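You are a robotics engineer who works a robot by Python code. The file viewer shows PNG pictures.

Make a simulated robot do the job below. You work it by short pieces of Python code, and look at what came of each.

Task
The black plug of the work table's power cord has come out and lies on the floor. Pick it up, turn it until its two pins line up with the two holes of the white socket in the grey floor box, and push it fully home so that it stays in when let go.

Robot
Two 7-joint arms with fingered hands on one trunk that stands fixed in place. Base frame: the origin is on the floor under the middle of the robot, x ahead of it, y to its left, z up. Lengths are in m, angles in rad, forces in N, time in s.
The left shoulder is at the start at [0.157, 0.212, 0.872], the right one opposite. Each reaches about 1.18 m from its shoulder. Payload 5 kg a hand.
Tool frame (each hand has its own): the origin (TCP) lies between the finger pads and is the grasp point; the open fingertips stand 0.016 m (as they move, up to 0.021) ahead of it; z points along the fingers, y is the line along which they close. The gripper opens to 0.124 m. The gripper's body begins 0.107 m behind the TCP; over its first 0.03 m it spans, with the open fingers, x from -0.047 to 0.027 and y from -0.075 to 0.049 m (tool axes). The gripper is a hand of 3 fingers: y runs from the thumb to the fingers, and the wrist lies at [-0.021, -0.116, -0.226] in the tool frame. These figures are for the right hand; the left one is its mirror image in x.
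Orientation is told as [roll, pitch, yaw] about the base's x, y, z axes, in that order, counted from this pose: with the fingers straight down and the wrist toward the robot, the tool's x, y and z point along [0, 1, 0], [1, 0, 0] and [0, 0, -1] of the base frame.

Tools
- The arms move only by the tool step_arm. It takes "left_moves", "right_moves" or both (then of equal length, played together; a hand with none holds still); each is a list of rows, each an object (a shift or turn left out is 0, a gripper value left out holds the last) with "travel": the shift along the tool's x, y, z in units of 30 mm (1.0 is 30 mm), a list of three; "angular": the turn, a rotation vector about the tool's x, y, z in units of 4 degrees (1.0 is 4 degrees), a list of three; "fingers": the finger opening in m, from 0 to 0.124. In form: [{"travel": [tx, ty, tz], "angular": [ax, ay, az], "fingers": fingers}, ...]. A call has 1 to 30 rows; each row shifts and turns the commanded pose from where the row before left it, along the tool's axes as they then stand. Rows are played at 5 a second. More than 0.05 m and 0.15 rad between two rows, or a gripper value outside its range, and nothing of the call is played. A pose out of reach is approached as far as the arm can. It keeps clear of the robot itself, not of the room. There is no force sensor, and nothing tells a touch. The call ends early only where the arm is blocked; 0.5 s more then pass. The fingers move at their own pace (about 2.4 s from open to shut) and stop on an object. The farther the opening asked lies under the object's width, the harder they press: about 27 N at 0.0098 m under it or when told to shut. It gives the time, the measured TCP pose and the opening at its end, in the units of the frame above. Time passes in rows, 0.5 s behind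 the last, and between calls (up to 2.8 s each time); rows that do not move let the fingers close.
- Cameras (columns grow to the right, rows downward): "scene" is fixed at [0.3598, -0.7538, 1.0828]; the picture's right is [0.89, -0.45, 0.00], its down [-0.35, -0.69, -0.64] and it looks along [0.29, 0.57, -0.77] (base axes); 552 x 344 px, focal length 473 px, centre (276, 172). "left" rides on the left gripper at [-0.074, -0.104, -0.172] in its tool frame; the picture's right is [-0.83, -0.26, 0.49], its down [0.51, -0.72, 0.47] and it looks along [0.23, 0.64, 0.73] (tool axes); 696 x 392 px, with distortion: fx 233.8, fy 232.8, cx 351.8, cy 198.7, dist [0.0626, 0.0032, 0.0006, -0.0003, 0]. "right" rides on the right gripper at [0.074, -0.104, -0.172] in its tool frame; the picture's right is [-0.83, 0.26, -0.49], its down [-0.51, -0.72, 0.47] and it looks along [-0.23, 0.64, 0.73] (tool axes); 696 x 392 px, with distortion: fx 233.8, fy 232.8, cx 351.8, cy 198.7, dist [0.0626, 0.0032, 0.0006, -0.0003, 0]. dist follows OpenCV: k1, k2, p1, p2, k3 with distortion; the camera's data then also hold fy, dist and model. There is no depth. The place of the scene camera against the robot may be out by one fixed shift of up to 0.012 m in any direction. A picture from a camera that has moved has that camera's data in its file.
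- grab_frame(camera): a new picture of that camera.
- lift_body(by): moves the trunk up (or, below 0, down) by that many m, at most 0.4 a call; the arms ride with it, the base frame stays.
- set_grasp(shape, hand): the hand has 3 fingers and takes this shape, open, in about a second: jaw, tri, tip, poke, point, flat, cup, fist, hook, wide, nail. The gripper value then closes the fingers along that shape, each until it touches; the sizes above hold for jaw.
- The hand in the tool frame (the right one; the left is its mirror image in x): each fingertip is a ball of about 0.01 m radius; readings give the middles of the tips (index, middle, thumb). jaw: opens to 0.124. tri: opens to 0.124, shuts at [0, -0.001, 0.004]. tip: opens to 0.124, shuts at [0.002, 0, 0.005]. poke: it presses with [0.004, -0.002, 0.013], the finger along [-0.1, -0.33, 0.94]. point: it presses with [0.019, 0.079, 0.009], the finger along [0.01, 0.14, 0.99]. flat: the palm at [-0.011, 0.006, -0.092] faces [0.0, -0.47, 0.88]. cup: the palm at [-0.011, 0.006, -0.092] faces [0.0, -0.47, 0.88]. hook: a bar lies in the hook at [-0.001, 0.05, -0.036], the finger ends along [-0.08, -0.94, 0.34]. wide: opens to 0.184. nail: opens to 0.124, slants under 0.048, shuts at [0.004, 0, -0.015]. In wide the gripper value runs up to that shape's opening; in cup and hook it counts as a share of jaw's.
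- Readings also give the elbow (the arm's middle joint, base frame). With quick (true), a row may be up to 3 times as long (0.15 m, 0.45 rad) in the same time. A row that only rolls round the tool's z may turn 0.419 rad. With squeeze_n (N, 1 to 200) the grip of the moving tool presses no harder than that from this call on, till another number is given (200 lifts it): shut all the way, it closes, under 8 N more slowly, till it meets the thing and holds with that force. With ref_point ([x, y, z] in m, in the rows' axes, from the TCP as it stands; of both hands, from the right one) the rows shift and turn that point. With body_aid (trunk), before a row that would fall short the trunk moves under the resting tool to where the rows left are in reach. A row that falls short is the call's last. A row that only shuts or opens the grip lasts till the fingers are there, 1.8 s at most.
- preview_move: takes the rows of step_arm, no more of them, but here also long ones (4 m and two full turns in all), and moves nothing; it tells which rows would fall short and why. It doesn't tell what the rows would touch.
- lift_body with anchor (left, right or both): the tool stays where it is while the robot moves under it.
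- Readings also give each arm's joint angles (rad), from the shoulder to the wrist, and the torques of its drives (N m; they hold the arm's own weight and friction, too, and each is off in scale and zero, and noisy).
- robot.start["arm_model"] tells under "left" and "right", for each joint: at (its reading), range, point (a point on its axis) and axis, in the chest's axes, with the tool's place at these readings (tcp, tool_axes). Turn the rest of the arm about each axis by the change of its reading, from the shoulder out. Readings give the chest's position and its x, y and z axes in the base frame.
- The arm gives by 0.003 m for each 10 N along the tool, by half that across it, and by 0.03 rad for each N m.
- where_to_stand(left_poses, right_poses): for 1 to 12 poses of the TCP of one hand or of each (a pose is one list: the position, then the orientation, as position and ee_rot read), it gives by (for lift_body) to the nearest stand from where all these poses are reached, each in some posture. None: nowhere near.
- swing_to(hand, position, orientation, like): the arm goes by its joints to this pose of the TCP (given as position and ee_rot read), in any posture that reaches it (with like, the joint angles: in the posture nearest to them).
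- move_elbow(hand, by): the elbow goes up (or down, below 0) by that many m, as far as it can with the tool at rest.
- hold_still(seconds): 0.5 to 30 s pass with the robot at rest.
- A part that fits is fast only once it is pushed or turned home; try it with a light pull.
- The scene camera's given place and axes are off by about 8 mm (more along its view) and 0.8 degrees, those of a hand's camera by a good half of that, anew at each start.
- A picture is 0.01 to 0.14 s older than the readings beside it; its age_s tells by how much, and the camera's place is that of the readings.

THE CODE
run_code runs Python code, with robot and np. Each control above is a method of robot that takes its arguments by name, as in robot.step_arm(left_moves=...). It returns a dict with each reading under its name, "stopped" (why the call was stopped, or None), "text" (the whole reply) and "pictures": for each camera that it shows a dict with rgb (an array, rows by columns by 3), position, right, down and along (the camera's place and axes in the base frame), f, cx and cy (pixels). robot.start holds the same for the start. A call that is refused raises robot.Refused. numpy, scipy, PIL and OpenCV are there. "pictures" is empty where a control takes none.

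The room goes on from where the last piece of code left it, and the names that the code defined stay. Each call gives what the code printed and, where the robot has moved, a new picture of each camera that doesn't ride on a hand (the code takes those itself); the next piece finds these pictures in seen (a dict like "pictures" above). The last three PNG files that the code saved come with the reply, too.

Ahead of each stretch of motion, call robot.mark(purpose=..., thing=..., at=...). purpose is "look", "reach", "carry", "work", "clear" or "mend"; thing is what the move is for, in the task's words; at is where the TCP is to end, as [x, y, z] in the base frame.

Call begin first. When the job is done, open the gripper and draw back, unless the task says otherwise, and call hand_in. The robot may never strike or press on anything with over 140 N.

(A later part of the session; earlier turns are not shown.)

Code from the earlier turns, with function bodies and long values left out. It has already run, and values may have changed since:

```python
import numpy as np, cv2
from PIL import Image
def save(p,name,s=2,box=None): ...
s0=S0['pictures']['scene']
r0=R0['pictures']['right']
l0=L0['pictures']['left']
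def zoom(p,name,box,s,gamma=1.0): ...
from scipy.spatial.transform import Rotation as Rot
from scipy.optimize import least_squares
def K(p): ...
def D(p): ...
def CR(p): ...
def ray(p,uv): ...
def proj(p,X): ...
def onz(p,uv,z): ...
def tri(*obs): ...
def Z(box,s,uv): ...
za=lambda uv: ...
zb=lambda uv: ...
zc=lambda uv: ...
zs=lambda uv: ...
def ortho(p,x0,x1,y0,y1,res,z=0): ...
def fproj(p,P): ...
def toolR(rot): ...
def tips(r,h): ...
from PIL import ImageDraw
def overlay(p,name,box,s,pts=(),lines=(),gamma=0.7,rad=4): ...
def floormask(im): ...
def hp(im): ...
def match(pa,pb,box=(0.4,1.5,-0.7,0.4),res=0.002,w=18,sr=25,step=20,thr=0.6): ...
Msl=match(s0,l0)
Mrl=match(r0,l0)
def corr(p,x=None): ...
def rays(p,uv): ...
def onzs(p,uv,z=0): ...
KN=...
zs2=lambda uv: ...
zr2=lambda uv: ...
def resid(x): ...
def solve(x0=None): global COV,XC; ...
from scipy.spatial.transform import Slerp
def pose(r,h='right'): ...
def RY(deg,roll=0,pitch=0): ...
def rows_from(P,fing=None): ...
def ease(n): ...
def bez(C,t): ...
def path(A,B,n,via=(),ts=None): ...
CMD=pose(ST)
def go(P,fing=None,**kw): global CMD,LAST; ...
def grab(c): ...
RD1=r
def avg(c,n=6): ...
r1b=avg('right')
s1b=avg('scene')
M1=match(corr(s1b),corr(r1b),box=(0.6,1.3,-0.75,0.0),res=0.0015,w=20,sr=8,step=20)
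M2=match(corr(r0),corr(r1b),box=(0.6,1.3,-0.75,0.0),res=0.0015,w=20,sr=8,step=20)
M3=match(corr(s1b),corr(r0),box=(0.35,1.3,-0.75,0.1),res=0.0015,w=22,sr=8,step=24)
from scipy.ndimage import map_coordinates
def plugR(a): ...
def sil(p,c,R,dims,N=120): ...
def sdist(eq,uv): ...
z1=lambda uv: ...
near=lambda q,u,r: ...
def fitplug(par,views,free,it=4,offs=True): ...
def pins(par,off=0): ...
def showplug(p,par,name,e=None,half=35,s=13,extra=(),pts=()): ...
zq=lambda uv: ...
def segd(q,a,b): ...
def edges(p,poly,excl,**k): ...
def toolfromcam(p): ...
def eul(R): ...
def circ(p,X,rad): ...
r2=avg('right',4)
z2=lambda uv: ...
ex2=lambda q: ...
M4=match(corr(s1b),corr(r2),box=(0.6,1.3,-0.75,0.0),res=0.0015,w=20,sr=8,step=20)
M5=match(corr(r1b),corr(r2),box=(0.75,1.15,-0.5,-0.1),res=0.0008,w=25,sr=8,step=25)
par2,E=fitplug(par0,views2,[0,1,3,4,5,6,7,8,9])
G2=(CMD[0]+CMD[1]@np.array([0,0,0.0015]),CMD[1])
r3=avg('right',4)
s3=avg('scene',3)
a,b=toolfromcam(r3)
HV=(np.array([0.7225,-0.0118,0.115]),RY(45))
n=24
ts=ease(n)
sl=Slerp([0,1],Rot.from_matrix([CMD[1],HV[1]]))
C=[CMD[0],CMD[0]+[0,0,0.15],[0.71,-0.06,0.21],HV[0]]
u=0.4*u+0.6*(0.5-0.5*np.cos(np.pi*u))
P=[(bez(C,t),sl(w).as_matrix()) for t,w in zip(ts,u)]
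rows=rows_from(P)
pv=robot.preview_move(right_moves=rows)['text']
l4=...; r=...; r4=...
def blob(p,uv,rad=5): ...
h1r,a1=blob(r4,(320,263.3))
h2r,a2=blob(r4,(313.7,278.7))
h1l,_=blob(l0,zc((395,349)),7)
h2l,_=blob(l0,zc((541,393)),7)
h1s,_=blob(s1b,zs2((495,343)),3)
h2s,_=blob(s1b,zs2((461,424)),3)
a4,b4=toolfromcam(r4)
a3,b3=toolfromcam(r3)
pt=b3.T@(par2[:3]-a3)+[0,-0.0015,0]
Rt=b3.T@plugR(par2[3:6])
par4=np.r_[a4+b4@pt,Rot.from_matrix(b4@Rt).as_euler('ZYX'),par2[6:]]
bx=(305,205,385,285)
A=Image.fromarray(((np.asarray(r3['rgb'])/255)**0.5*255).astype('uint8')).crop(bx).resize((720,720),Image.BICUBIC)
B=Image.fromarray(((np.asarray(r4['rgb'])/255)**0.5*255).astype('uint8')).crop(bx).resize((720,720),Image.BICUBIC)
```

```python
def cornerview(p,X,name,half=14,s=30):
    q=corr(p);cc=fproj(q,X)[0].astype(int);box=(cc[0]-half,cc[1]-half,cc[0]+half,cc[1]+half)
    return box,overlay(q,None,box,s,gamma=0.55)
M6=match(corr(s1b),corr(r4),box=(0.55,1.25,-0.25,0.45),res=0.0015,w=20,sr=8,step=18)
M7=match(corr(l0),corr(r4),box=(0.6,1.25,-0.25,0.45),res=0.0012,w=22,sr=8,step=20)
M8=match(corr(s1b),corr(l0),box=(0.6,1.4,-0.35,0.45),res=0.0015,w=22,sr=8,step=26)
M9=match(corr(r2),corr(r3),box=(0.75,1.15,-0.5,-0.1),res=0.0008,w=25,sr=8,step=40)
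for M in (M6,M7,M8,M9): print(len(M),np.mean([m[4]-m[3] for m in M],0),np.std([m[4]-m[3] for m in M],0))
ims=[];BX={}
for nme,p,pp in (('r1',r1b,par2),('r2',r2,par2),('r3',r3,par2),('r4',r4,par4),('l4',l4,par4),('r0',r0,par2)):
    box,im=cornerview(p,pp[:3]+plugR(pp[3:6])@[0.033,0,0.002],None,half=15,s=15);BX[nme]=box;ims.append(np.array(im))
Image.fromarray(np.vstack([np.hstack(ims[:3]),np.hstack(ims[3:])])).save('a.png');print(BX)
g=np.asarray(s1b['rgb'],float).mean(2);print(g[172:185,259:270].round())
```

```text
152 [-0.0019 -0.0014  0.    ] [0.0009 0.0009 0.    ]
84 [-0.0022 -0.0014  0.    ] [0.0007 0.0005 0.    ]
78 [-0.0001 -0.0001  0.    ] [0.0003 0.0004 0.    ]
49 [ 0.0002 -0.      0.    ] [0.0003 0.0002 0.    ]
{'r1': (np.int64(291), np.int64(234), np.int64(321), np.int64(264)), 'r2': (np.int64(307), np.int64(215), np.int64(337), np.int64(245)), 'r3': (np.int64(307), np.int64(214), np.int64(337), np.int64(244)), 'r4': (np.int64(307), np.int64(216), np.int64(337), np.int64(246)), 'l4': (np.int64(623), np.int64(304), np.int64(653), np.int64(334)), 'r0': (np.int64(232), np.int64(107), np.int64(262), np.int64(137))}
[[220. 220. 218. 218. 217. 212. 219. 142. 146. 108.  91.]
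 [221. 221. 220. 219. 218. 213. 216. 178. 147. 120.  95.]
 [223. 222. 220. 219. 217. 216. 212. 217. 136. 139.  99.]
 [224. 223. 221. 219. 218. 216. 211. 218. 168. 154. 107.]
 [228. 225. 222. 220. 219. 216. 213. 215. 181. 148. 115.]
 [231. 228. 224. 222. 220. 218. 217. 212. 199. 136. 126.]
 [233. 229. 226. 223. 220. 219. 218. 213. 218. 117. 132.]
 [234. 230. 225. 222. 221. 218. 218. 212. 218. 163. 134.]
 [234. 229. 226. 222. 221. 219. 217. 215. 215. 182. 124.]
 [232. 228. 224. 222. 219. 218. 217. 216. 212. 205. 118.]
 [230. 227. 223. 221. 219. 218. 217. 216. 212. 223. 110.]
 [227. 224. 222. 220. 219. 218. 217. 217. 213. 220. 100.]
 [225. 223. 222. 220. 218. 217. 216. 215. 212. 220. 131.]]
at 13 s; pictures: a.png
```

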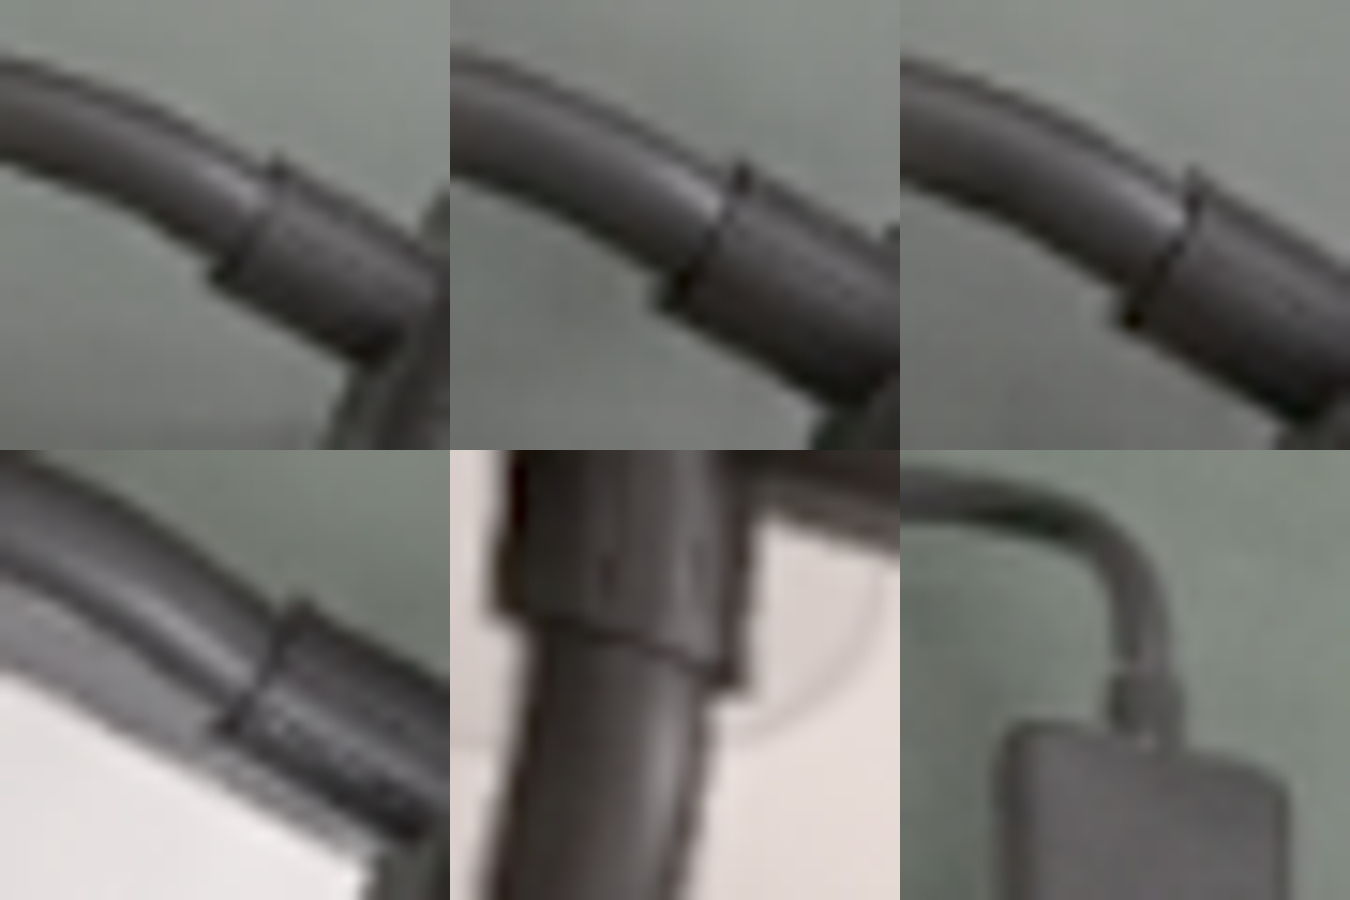

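```python
NE={'r1':((280,152),(205,277)),'r2':((292,155),(200,303)),'r3':((295,167),(208,318)),'r4':((302,145),(212,288)),'l4':((42,165),(298,247)),'r0':((208,225),(282,233))}
NE={k:np.mean([Z(BX[k],15,u) for u in v],0) for k,v in NE.items()}
h1s,_=blob(s0,zs2((495,343)),3);h2s,_=blob(s0,zs2((461,424)),3);print(h1s,h2s)
for p,nme in ((r0,'r0'),(r1b,'r1'),(r2,'r2'),(r3,'r3'),(r4,'r4')): p['id']=nme
IDS=['r0','r1','r2','r3','r4']
def cam2(p,x):
    q=dict(p)
    if p.get('id') in IDS:
        n=x[18+6*IDS.index(p['id']):][:6]
        tp,tR=toolfromcam(p); dR=Rot.from_rotvec(n[3:]).as_matrix()
        q['position']=tp+n[:3]+dR@(np.array(p['position'])-tp); q['right'],q['down'],q['along']=(dR@CR(p)).T
    return corr(q,x[:18])
# edge points
Efl=dict(zip(['r1','r0','s1','r2'],E))
cc4=fproj(corr(r4),par4[:3])[0].astype(int); z4=lambda uv:np.array(Z((cc4[0]-45,cc4[1]-45),11,uv))
pol=lambda zf,pts:np.array([zf(u) for u in pts])
def edgeline(p,a,b,sr=1.6,sign=1,ch=None):
    g=np.asarray(p['rgb'],float).mean(2) if ch is None else np.asarray(p['rgb'],float)[...,ch]
    a=np.array(a);b=np.array(b);L=np.linalg.norm(b-a);t_=(b-a)/L;nn=np.array([t_[1],-t_[0]]);t=np.arange(-sr,sr+.01,.1);out=[]
    for s_ in np.arange(0,L+.01,1.0):
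        q=a+t_*s_;pr=lambda t:map_coordinates(g,[q[1]+t*nn[1],q[0]+t*nn[0]],order=1)
        gr=sign*(pr(t+.6)-pr(t-.6));k=gr.argmax()
        if gr[k]<5 or k in(0,len(t)-1):continue
        w=np.clip(gr-.5*gr[k],0,None)*(abs(t-t[k])<1.2);out.append(q+nn*(w@t)/w.sum())
    return np.array(out).reshape(-1,2)
def chain(p,zf,segs,**k): return np.vstack([edgeline(p,zf(a),zf(b),**k) for a,b in segs])
# clockwise on the picture: normal points outward
E4=chain(r4,z4,[((480,233),(610,303)),((340,300),(380,265)),((415,238),(445,226)),((243,555),(280,470)),((243,595),(240,570)),((295,638),(255,612))])
ccl=fproj(corr(l4),par4[:3])[0].astype(int); zl=lambda uv:np.array(Z((ccl[0]-50,ccl[1]-50),10,uv))
EL=chain(l4,zl,[((375,650),(255,612)),((660,738),(570,713)),((785,722),(715,745)),((225,560),(232,480))])
ex3=lambda uv:np.array(Z((fproj(corr(r3),par2[:3])[0].astype(int)-45),11,uv))
E3=chain(r3,ex3,[((485,248),(600,315)),((335,308),(375,275)),((232,565),(272,470)),((285,648),(245,620))])
print(len(E4),len(EL),len(E3))
FM2=[(s0,l0,Msl[::3]),(r0,l0,Mrl),(s1b,r1b,M1),(r0,r1b,M2),(s1b,r0,M3),(s1b,r2,M4),(r1b,r2,M5[::3]),(s1b,r4,M6[::2]),(l0,r4,M7),(s1b,l0,M8),(r2,r3,M9)]
NI=18+6*len(IDS)
def unpack(x):
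    o=NI; return x[o:o+6],x[o+6:o+12],x[o+12:o+16],x[o+16:o+18],x[o+18:o+23]
def truetool(p,x):
    tp,tR=toolfromcam(p); n=x[18+6*IDS.index(p['id']):][:6]
    return tp+n[:3],Rot.from_rotvec(n[3:]).as_matrix()@tR
FLIP=np.diag([1,-1,-1.])
def held(p,x):
    ph=unpack(x)[1];tp,tR=truetool(p,x);return tp+tR@ph[:3],tR@FLIP@plugR(ph[3:])
def holes(x):
    h=unpack(x)[4];d=np.array([np.cos(h[3]),np.sin(h[3]),0])*h[4]/2;return h[:3]+d,h[:3]-d
def res2(x,parts=False):
    pf,ph,dm,nk,h=unpack(x);C={}
    def cm(p):
        if id(p) not in C:C[id(p)]=cam2(p,x)
        return C[id(p)]
    r={}
    rr=[]
    for pa,pb,M in FM2:
        a=cm(pa);b=cm(pb)
        Pa=onzs(a,[m[0] for m in M]);Pb=onzs(b,[m[1] for m in M])
        dist=np.maximum(np.linalg.norm(Pa-a['position'],axis=1)/a['f'],np.linalg.norm(Pb-b['position'],axis=1)/b['f'])
        rr.append(((Pa-Pb)[:,:2]/(0.2*dist[:,None])).ravel())
    r['floor']=np.concatenate(rr)
    r['tips']=np.concatenate([(fproj(cm(p),X)[0]-uv)/sg for p,uv,X,sg in KN])
    tp,tR=truetool(r1b,x);tt=tp+np.array(RD1['right_fingertips'])@tR.T
    r['tipsR']=(fproj(cm(r1b),tt[:2])-np.array([Z((300,170),6,(336,195)),Z((300,170),6,(443,254))])).ravel()/0.8
    H=np.array(holes(x))
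    r['holes']=np.r_[(fproj(cm(r4),H)-[h1r,h2r]).ravel()/0.08,(fproj(cm(l0),H)-[h1l,h2l]).ravel()/0.15,(fproj(cm(s0),H)-[h1s,h2s]).ravel()/0.2]
    Rf=plugR(pf[3:]);nkp=np.array([nk[0],0,nk[1]])
    for k,p in (('r1',r1b),('r0',r0),('s1',s1b),('r2',r2)):
        r['e'+k]=sdist(sil(cm(p),pf[:3],Rf,dm)[1],Efl[k])/0.35
        if k in NE:r['n'+k]=(fproj(cm(p),pf[:3]+Rf@nkp)[0]-NE[k])/0.3
    for k,p,hp_,e in (('r3',r3,r3,E3),('r4',r4,r4,E4),('l4',l4,r4,EL)):
        c,R=held(hp_,x);r['e'+k]=sdist(sil(cm(p),c,R,dm)[1],e)/(0.6 if k=='l4' else 0.35)
        r['n'+k]=(fproj(cm(p),c+R@nkp)[0]-NE[k])/(0.5 if k=='l4' else 0.3)
    c,R=held(r3,x)
    r['same']=np.r_[(c-pf[:3])/[.0015,.0015,.0004],Rot.from_matrix(R@Rf.T).as_rotvec()/0.03]
    r['level']=np.r_[pf[5]/0.004,pf[4]/0.03,(h[4]-0.019)/0.0002]
    r['prior']=x[:NI]/np.array([.01,.01,.012,.012,.012,.012]+[.003,.003,.004,.006,.006,.006]*2+[.0006]*3+[.001]*3+([.0006]*3+[.001]*3)*(len(IDS)-1))
    return r if parts else np.concatenate(list(r.values()))
x0=np.r_[XC,np.zeros(6*len(IDS)),par2[:6],pt,0,0,0,par2[6:],0.033,0.002,0.724,-0.014,0.0303,np.radians(45),0.019]
sol=least_squares(res2,x0,loss='soft_l1',x_scale=0.001,diff_step=None,max_nfev=40)
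X=sol.x;SD=np.sqrt(np.diag(np.linalg.inv(sol.jac.T@sol.jac)))
print(X[:NI].reshape(-1,6))
for a_,b_ in zip(unpack(X),unpack(SD)):print(a_,'+-',b_)
for k,v in res2(X,True).items():print(k,len(v),round(float(np.sqrt(np.mean(v**2))),2),v if len(v)<13 else '')
c,R=held(r4,X);print('plug',c,np.degrees(Rot.from_matrix(R).as_euler('ZYX')),'holes',holes(X),np.degrees(unpack(X)[4][3]))
print('tool',truetool(r4,X)[0],eul(truetool(r4,X)[1]))
```

```text
[265.513 176.   ] [263.4263 181.0911]
39 40 28
[[-0.005   0.0057  0.0116 -0.0131  0.0223  0.0021]
 [ 0.0024  0.003  -0.0072  0.0066  0.005   0.0072]
 [ 0.0004  0.0031  0.0013 -0.0081  0.0071 -0.0021]
 [-0.      0.0002  0.0004 -0.001   0.0007 -0.0011]
 [-0.0007 -0.0001 -0.0001  0.0007  0.0005 -0.0001]
 [ 0.0004 -0.0002 -0.0004  0.0007 -0.0015  0.0008]
 [ 0.0002  0.0002 -0.0001 -0.0006 -0.0003 -0.0002]
 [-0.      0.0002  0.0002  0.0008 -0.0016  0.0005]]
[ 0.8604 -0.2764  0.0317  0.5254 -0.0158  0.0008] +- [0.0005 0.0005 0.0002 0.0056 0.011  0.0039]
[-0.0033 -0.0012  0.0048 -0.0064 -0.0299  0.0121] +- [0.0004 0.0005 0.0005 0.0079 0.0155 0.0225]
[0.0389 0.034  0.0246 0.0054] +- [0.0002 0.0002 0.0004 0.0003]
[0.034  0.0028] +- [0.0002 0.0004]
[ 0.7231 -0.0142  0.0306  0.7808  0.019 ] +- [0.0006 0.0005 0.0003 0.0076 0.0001]
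floor 1164 0.69 
tips 8 0.76 [-0.302  -1.0599 -0.4916 -0.5085 -0.5974 -1.5486  0.1008 -0.4014]
tipsR 4 0.49 [0.4389 0.5071 0.4985 0.5212]
holes 12 0.71 [-0.3561 -0.1483 -0.2987 -0.0647  0.2974 -1.7359  0.1131 -1.2558 -0.5551  0.07   -0.9007 -0.1012]
er1 82 0.54 
nr1 2 0.69 [-0.2746  0.9407]
er0 71 0.85 
nr0 2 0.65 [-0.5908  0.7092]
es1 49 0.6 
er2 56 0.35 
nr2 2 0.19 [-0.1682  0.2083]
er3 28 0.58 
nr3 2 0.75 [1.0588 0.0027]
er4 39 0.56 
nr4 2 0.64 [-0.1635 -0.8862]
el4 40 1.0 
nl4 2 4.94 [6.9044 1.0762]
same 6 1.01 [-0.6441  1.0354  2.0045  0.6288 -0.1087 -0.4812]
level 3 0.33 [ 0.194  -0.5263  0.0792]
prior 48 0.83 
plug [ 0.7271 -0.0148  0.109 ] [134.6229  -1.5951   0.8345] holes (array([ 0.7299, -0.0075,  0.0306]), array([ 0.7164, -0.0209,  0.0306])) 44.736751982922975
tool [ 0.7255 -0.0116  0.1138] [-0.1163  0.1407 44.9951]
at 13 s; pictures: none, as the robot has not moved
```

```python
def showheld(p,x,c,R,name,e=None,half=50,s=10,center=None,gamma=0.55):
    q=cam2(p,x);dm=unpack(x)[2];nk=unpack(x)[3]
    cc=fproj(q,c if center is None else center)[0].astype(int);box=(cc[0]-half,cc[1]-half,cc[0]+half,cc[1]+half)
    th=np.linspace(0,2*np.pi,40)
    L=[c+np.array([[0,sy*.0095,-dm[2]/2],[0,sy*.0095,-dm[2]/2-.019]])@R.T for sy in(-1,1)]
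    L+=[c+np.c_[np.full(40,nk[0]),0.0045*np.cos(th),nk[1]+0.0045*np.sin(th)]@R.T]
    L+=[h+np.c_[.0025*np.cos(th),.0025*np.sin(th),0*th] for h in holes(x)]
    L+=[unpack(x)[4][:3]+np.c_[.026*np.cos(th),.026*np.sin(th),0*th]]
    im=overlay(q,None,box,s,lines=L,gamma=gamma);d=ImageDraw.Draw(im)
    poly=sil(q,c,R,dm)[0];T=lambda u:(u+0.5-np.array(box[:2]))*s
    d.line([tuple(T(u)) for u in list(poly)+[poly[0]]],fill=(0,255,255))
    if e is not None:
        for u in e: x_,y_=T(u);d.ellipse([x_-1,y_-1,x_+1,y_+1],fill=(255,0,0))
    im.save(name); return box
c,R=held(r4,X)
showheld(l4,X,c,R,'a.png',EL,half=55,s=9);showheld(r4,X,c,R,'b.png',E4,half=55,s=9)
A=np.asarray(l0['rgb'],float)[260:392,540:696];B=np.asarray(l4['rgb'],float)[260:392,540:696]
Image.fromarray(np.clip((A+B)/2*1.1,0,255).astype('uint8')).resize((156*6,132*6),Image.BICUBIC).save('c.png')
```

```text
at 13 s; pictures: a.png, b.png, c.png
```

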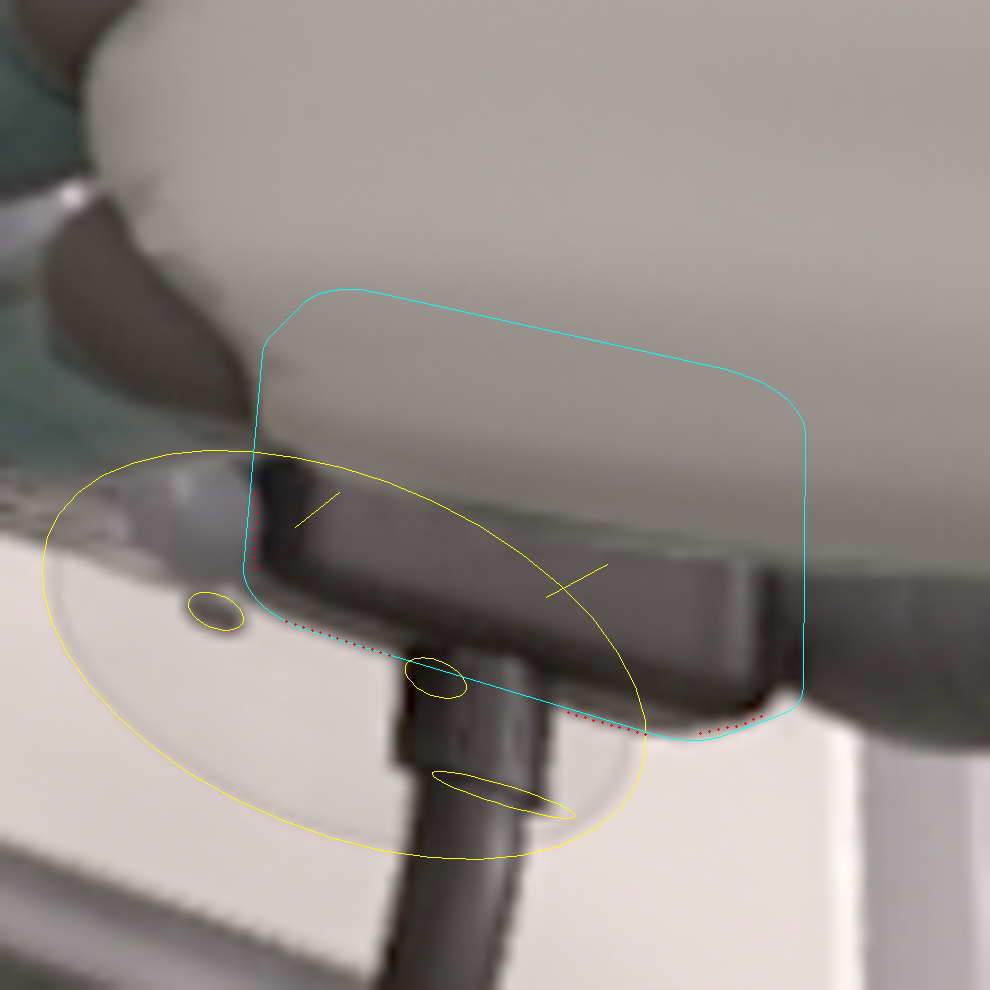

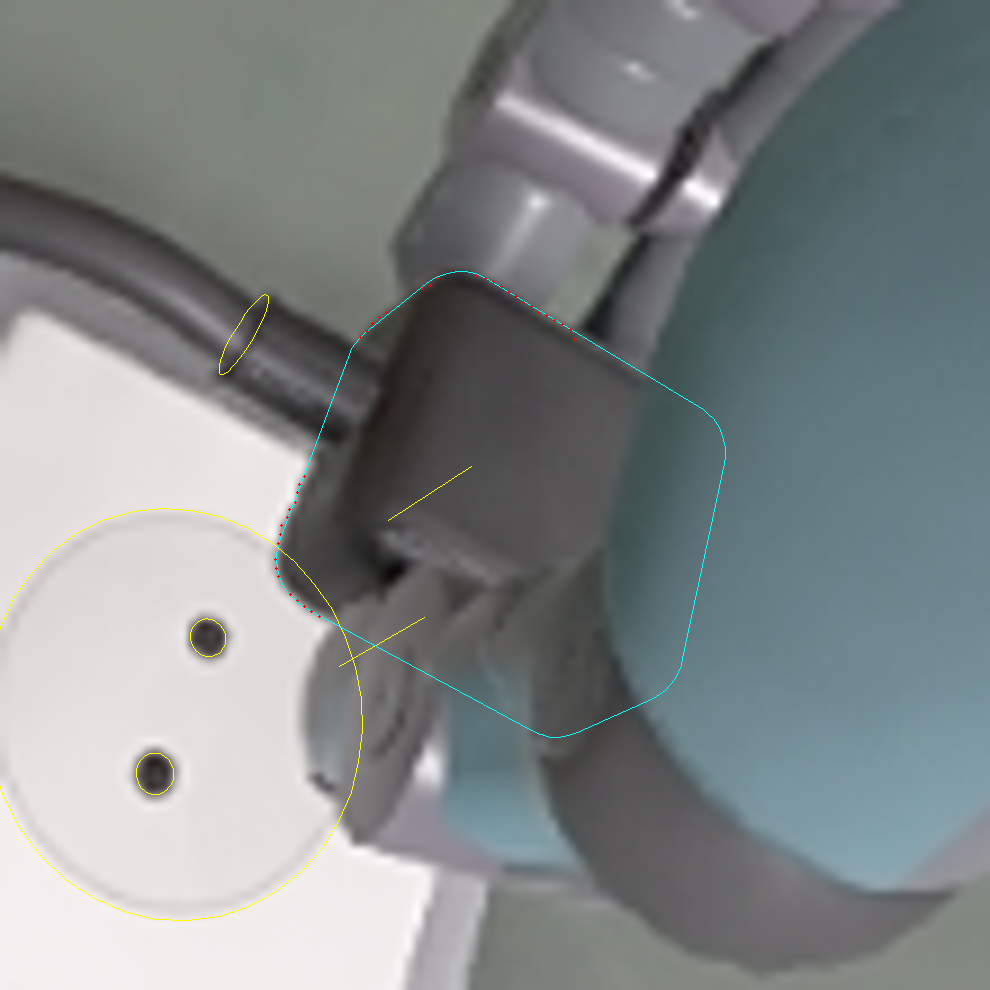

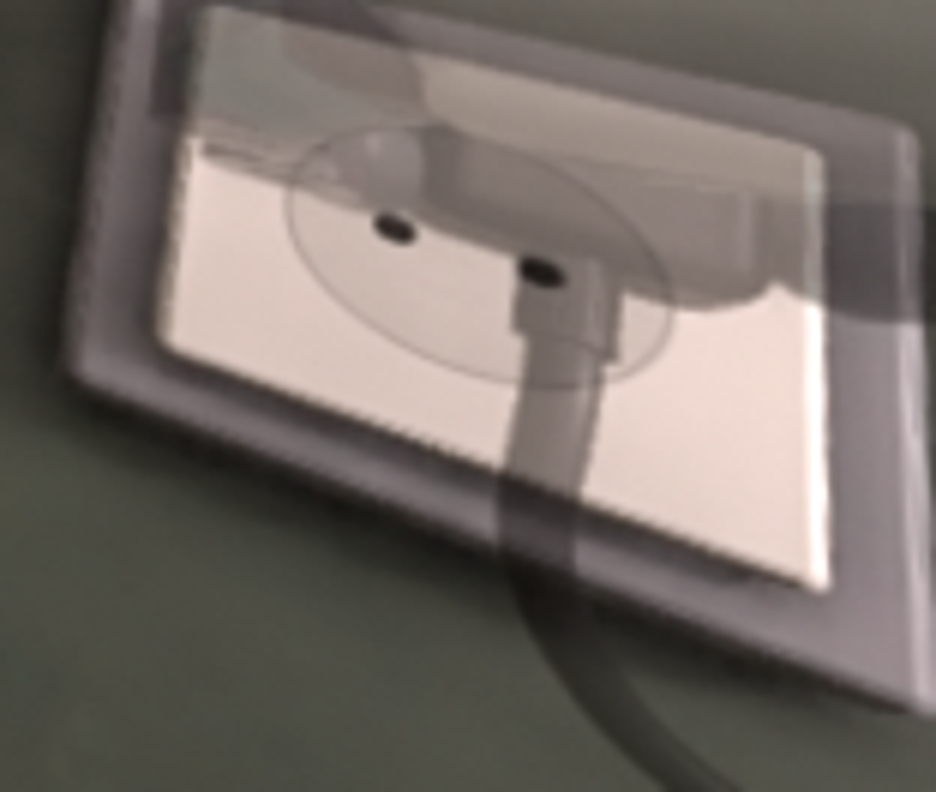

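```python
EL=chain(l4,zl,[((375,650),(255,612)),((660,738),(570,713)),((785,722),(715,745))])
sol=least_squares(res2,X,loss='soft_l1',x_scale=0.001,max_nfev=40)
def report(sol):
    X=sol.x;CV=np.linalg.inv(sol.jac.T@sol.jac);SD=np.sqrt(np.diag(CV))
    print(X[:NI].reshape(-1,6))
    for a_,b_ in zip(unpack(X),unpack(SD)):print(a_,'+-',b_)
    for k,v in res2(X,True).items():print(k,len(v),round(float(np.sqrt(np.mean(v**2))),2),v if len(v)<13 else '')
    c,R=held(r4,X);print('plug',c,np.degrees(Rot.from_matrix(R).as_euler('ZYX')),'holes',unpack(X)[4][:3],np.degrees(unpack(X)[4][3]))
    def off(x):
        c,R=held(r4,x);return truetool(r4,x)[1].T@(unpack(x)[4][:3]-(c+R@[0,0,-0.031]))
    J=np.array([(off(X+1e-5*e)-off(X))/1e-5 for e in np.eye(len(X))]).T
    print('tip->hole in tool',off(X),np.sqrt(np.diag(J@CV@J.T)))
    return X
X=report(sol)
c,R=held(r4,X)
showheld(l4,X,c,R,'a.png',EL,half=55,s=9);showheld(r4,X,c,R,'b.png',E4,half=55,s=9)
pf=unpack(X)[0];showheld(r1b,X,pf[:3],plugR(pf[3:]),'c.png',Efl['r1'],half=40,s=12)
```

```text
[[-0.0057  0.006   0.0118 -0.0129  0.0228  0.0018]
 [ 0.0023  0.0029 -0.0072  0.0063  0.0053  0.0072]
 [ 0.0009  0.003   0.0011 -0.0081  0.0063 -0.0021]
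 [-0.0001  0.0001  0.0003 -0.0007  0.0005 -0.0008]
 [-0.0006 -0.     -0.      0.0007  0.0005 -0.0002]
 [ 0.0005 -0.0001 -0.0003  0.0008 -0.0015  0.0008]
 [ 0.0002  0.0002  0.     -0.0005 -0.0001 -0.0002]
 [ 0.      0.0002 -0.      0.0008 -0.0021  0.0005]]
[ 0.8603 -0.2765  0.0315  0.5201 -0.0111 -0.0011] +- [0.0005 0.0005 0.0002 0.0055 0.0109 0.0041]
[-0.0037 -0.0005  0.0058 -0.015  -0.0098 -0.0313] +- [0.0004 0.0005 0.0004 0.007  0.0156 0.0241]
[0.0391 0.0346 0.024  0.0055] +- [0.0002 0.0002 0.0004 0.0003]
[0.034  0.0029] +- [0.0002 0.0004]
[ 0.723  -0.0142  0.0308  0.7811  0.019 ] +- [0.0006 0.0006 0.0003 0.0068 0.0001]
floor 1164 0.69 
tips 8 0.79 [-0.2712 -1.1445 -0.4593 -0.5684 -0.5179 -1.6194  0.1785 -0.4641]
tipsR 4 0.49 [0.4472 0.4934 0.5025 0.5044]
holes 12 0.48 [-0.1821 -0.0214 -0.0131  0.1628  0.0943 -0.6769 -0.125  -0.1614 -0.8047 -0.2172 -1.1295 -0.4135]
er1 82 0.42 
nr1 2 0.44 [-0.0492  0.6153]
er0 71 0.86 
nr0 2 0.69 [-0.2821  0.9389]
es1 49 0.68 
er2 56 0.32 
nr2 2 0.09 [ 0.0079 -0.1298]
er3 28 0.55 
nr3 2 0.43 [0.5933 0.1328]
er4 39 0.55 
nr4 2 0.7 [-0.6289 -0.7561]
el4 31 0.22 
nl4 2 1.38 [1.9422 0.2472]
same 6 0.57 [-0.605   0.6263  0.1951 -0.8263 -0.3386 -0.61  ]
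level 3 0.27 [-0.2823 -0.3692 -0.0179]
prior 48 0.83 
plug [ 0.7278 -0.0145  0.1078] [134.1361  -0.4252  -1.6777] holes [ 0.723  -0.0142  0.0308] 44.75492991397957
tip->hole in tool [ 0.0035 -0.004   0.046 ] [0.0005 0.0008 0.0004]
at 13 s; pictures: a.png, b.png, c.png
```

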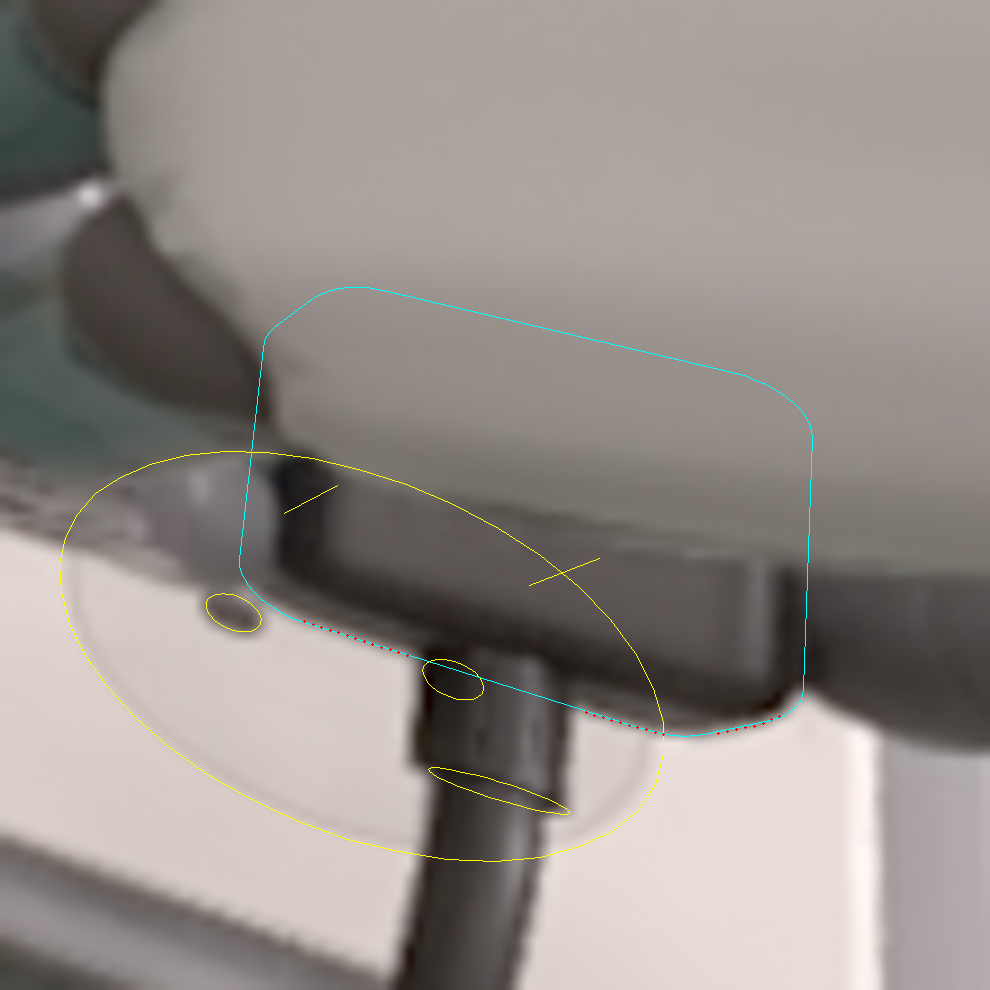

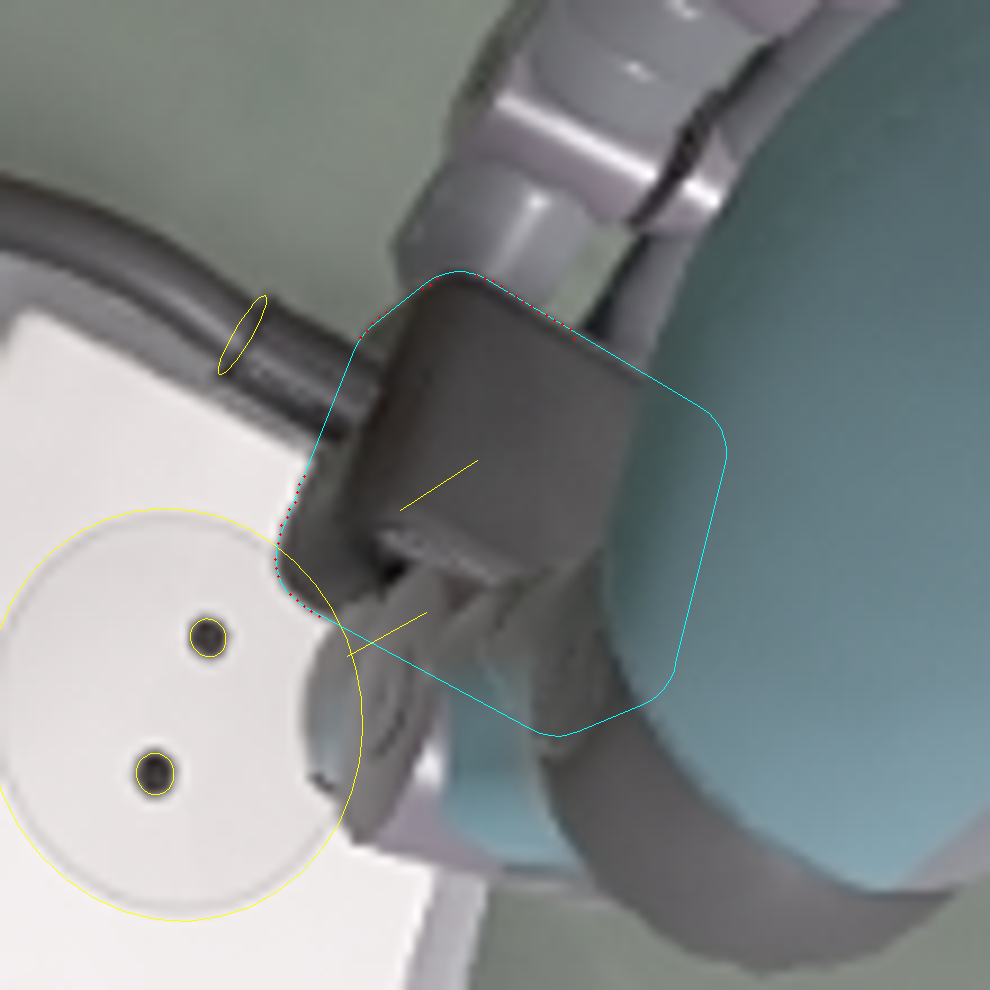

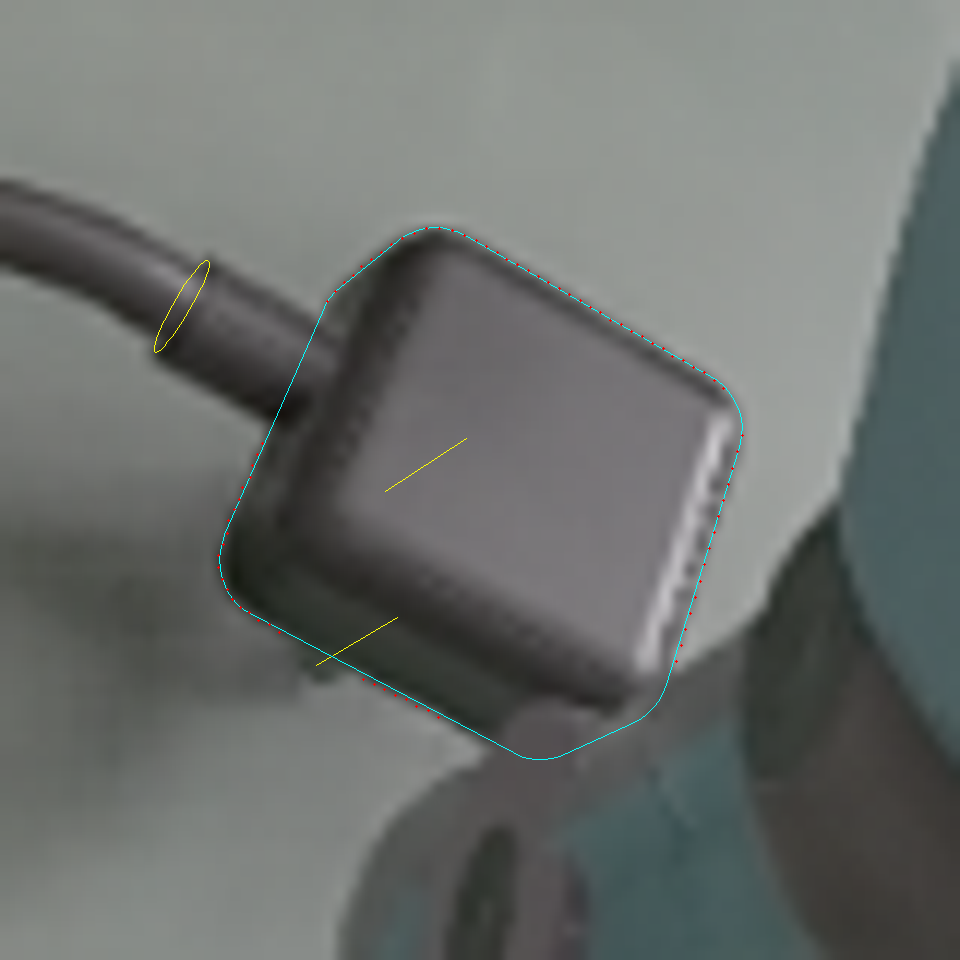

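```python
PRE=(CMD[0]+CMD[1]@np.array([0.0035,-0.0033,0.042]),RY(45.4))
robot.mark(purpose='carry',thing='black plug',at=PRE[0].tolist())
r=go(path(CMD,PRE,6,via=[PRE[0]+[0,0,0.02]])); RD5=r
r5=avg('right',5); l5=avg('left',5); r5['id']='r5'
IDS.append('r5'); X=np.r_[X[:NI],np.zeros(6),X[NI:]]; NI+=6
c,R=held(r5,X); print(c,truetool(r5,X)[0],eul(truetool(r5,X)[1]),unpack(X)[4][:3]-(c+R@[0,0,-0.031]))
print(showheld(l5,X,c,R,'a.png',half=55,s=9),showheld(r5,X,c,R,'b.png',half=55,s=9))
```

```text
stopped None t 14.3 pos [ 0.7184 -0.0115  0.0716] err [ 0.0007  0.0002 -0.0014] rot [-0.0573  0.1146 45.3783] rerr [-0.1218  0.0397 -0.0217] w 0.0287
 tips [[0.0082, 0.0239, 0.0051], [-0.0163, 0.0241, 0.0051], [0.0002, -0.0262, 0.0032]] q [1.206, 0.428, -1.028, 1.344, 0.604, -0.607, -0.023] tau [27.07, 4.61, 9.93, 12.37, -0.05, 1.1, 0.05] chest [0.1434, -0.0007, 0.8868]
[ 0.7203 -0.0146  0.0655] [ 0.718  -0.0116  0.0713] [ 0.1065  0.0446 45.4262] [ 0.0023 -0.0006 -0.0037]
(np.int64(574), np.int64(244), np.int64(684), np.int64(354)) (np.int64(297), np.int64(193), np.int64(407), np.int64(303))
at 14 s; pictures: scene, a.png, b.png
```

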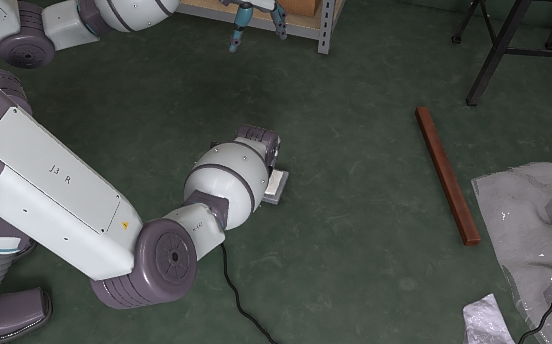

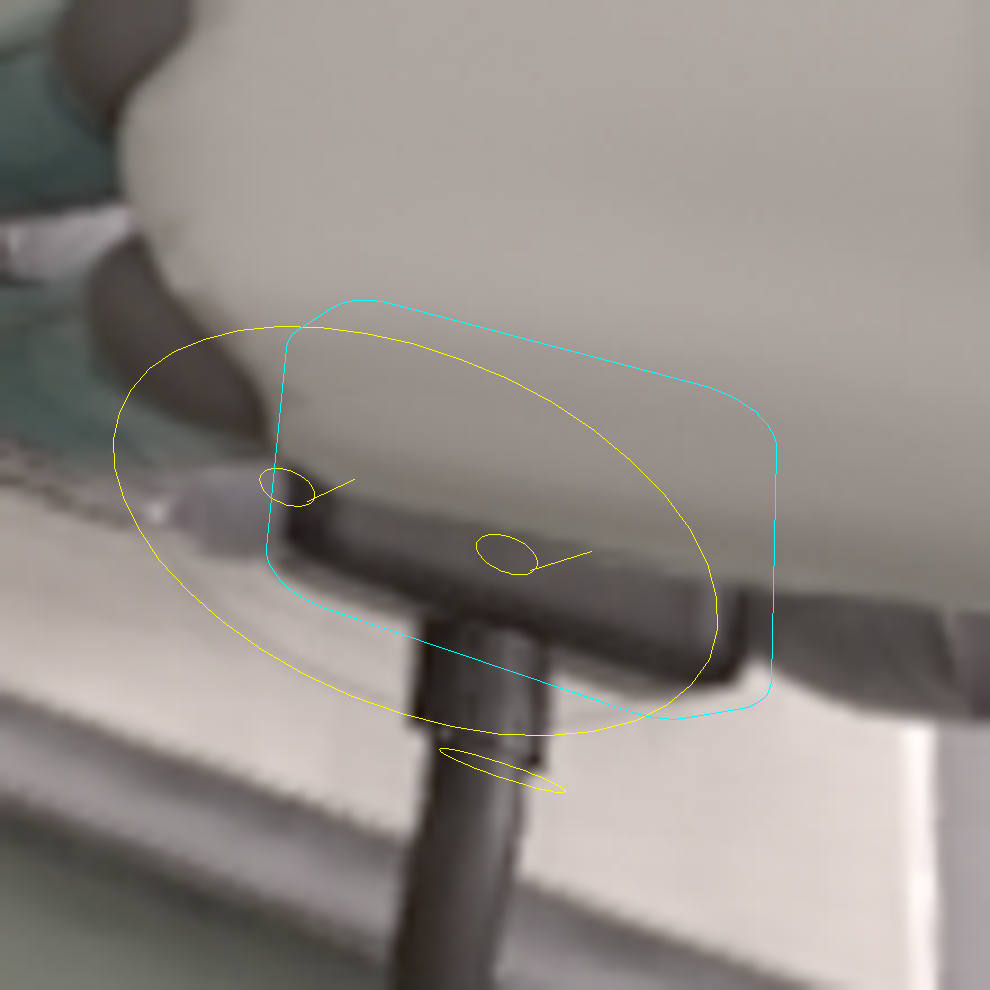

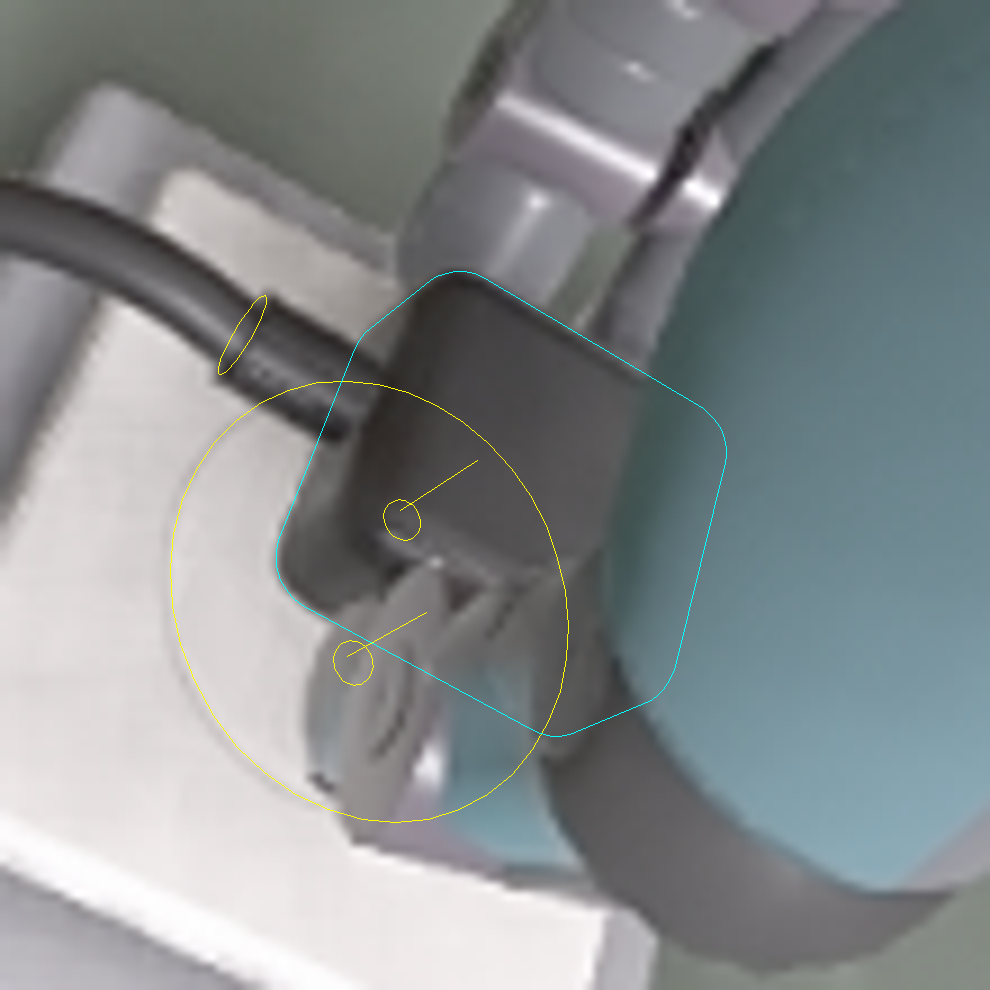

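```python
M10=match(cam2(r4,X),cam2(r5,X),box=(0.55,1.05,-0.2,0.35),res=0.0008,w=28,sr=8,step=40)
M11=match(cam2(s1b,X),cam2(r5,X),box=(0.55,1.25,-0.25,0.45),res=0.0015,w=20,sr=8,step=26)
M12=match(cam2(l0,X),cam2(l5,X),box=(0.6,1.25,-0.25,0.45),res=0.0012,w=22,sr=8,step=30)
for M in (M10,M11,M12): print(len(M),np.mean([m[4]-m[3] for m in M],0),np.std([m[4]-m[3] for m in M],0))
FM2+=[(r4,r5,M10),(s1b,r5,M11)]
z5l=lambda uv:np.array(Z((574,244),9,uv))
c,R=held(r5,X)
box,im=cornerview(l5,c+R@[0.034,0,0.003],None,half=22,s=22);im.save('a.png');print(box)
# ring (dark thin line) points
def ring(p,x,rad=0.025,sr=2.0,minc=2.0):
    q=cam2(p,x);h=unpack(x)[4][:3];g=np.asarray(p['rgb'],float).mean(2);out=[]
    for th in np.arange(0,2*np.pi,0.07):
        d=np.array([np.cos(th),np.sin(th),0]);u=fproj(q,np.array([h+rad*d,h+(rad+.001)*d]));nn=u[1]-u[0];nn/=np.linalg.norm(nn)
        t=np.arange(-sr,sr+.01,.1);pr=lambda t:map_coordinates(g,[u[0][1]+t*nn[1],u[0][0]+t*nn[0]],order=3,prefilter=True) 
        tt=np.arange(-4,4.01,.1);v=pr(tt)
        if v.min()<0.72*np.percentile(g[int(u[0][1])-25:int(u[0][1])+25,int(u[0][0])-25:int(u[0][0])+25],90):continue
        sc=(v[:-24]+v[24:])/2-v[12:-12];t=tt[12:-12];k=np.argmax(sc*(abs(t)<=sr))
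        if sc[k]<minc:continue
        out.append(u[0]+nn*t[k])
    return np.array(out)
RG={}
for k,p in (('r4',r4),('r5',r5),('l0',l0),('l5',l5)):
    RG[k]=ring(p,X);P_=onzs(cam2(p,X),RG[k],unpack(X)[4][2])-unpack(X)[4][:3]
    f=least_squares(lambda v:np.linalg.norm(P_[:,:2]-v[:2],axis=1)-v[2],[0,0,.025],loss='soft_l1',f_scale=2e-4)
    f2=least_squares(lambda v:np.linalg.norm(P_[:,:2]-v[:2],axis=1)-.025,[0,0],loss='soft_l1',f_scale=2e-4)
    print(k,len(P_),f.x,f2.x,np.std(f.fun))
showheld(r5,X,c,R,'b.png',RG['r5'],half=55,s=9)
```

```text
96 [-0.0024  0.0006  0.    ] [0.0005 0.0004 0.    ]
69 [-0.0023  0.0011  0.    ] [0.0004 0.0005 0.    ]
147 [0. 0. 0.] [0.0003 0.0003 0.    ]
(np.int64(609), np.int64(308), np.int64(653), np.int64(352))
r4 66 [-0.      0.      0.0246] [ 0.0004 -0.    ] 8.985852139703803e-05
r5 25 [-0.002   0.0001  0.0249] [-0.002   0.0001] 7.771004052831536e-05
l0 90 [-0.      0.0001  0.0246] [-0.0001  0.0001] 0.00010713035087276059
l5 12 [-0.0003  0.0007  0.0242] [0.0004 0.0001] 8.832356649917144e-05
at 14 s; pictures: a.png, b.png
```

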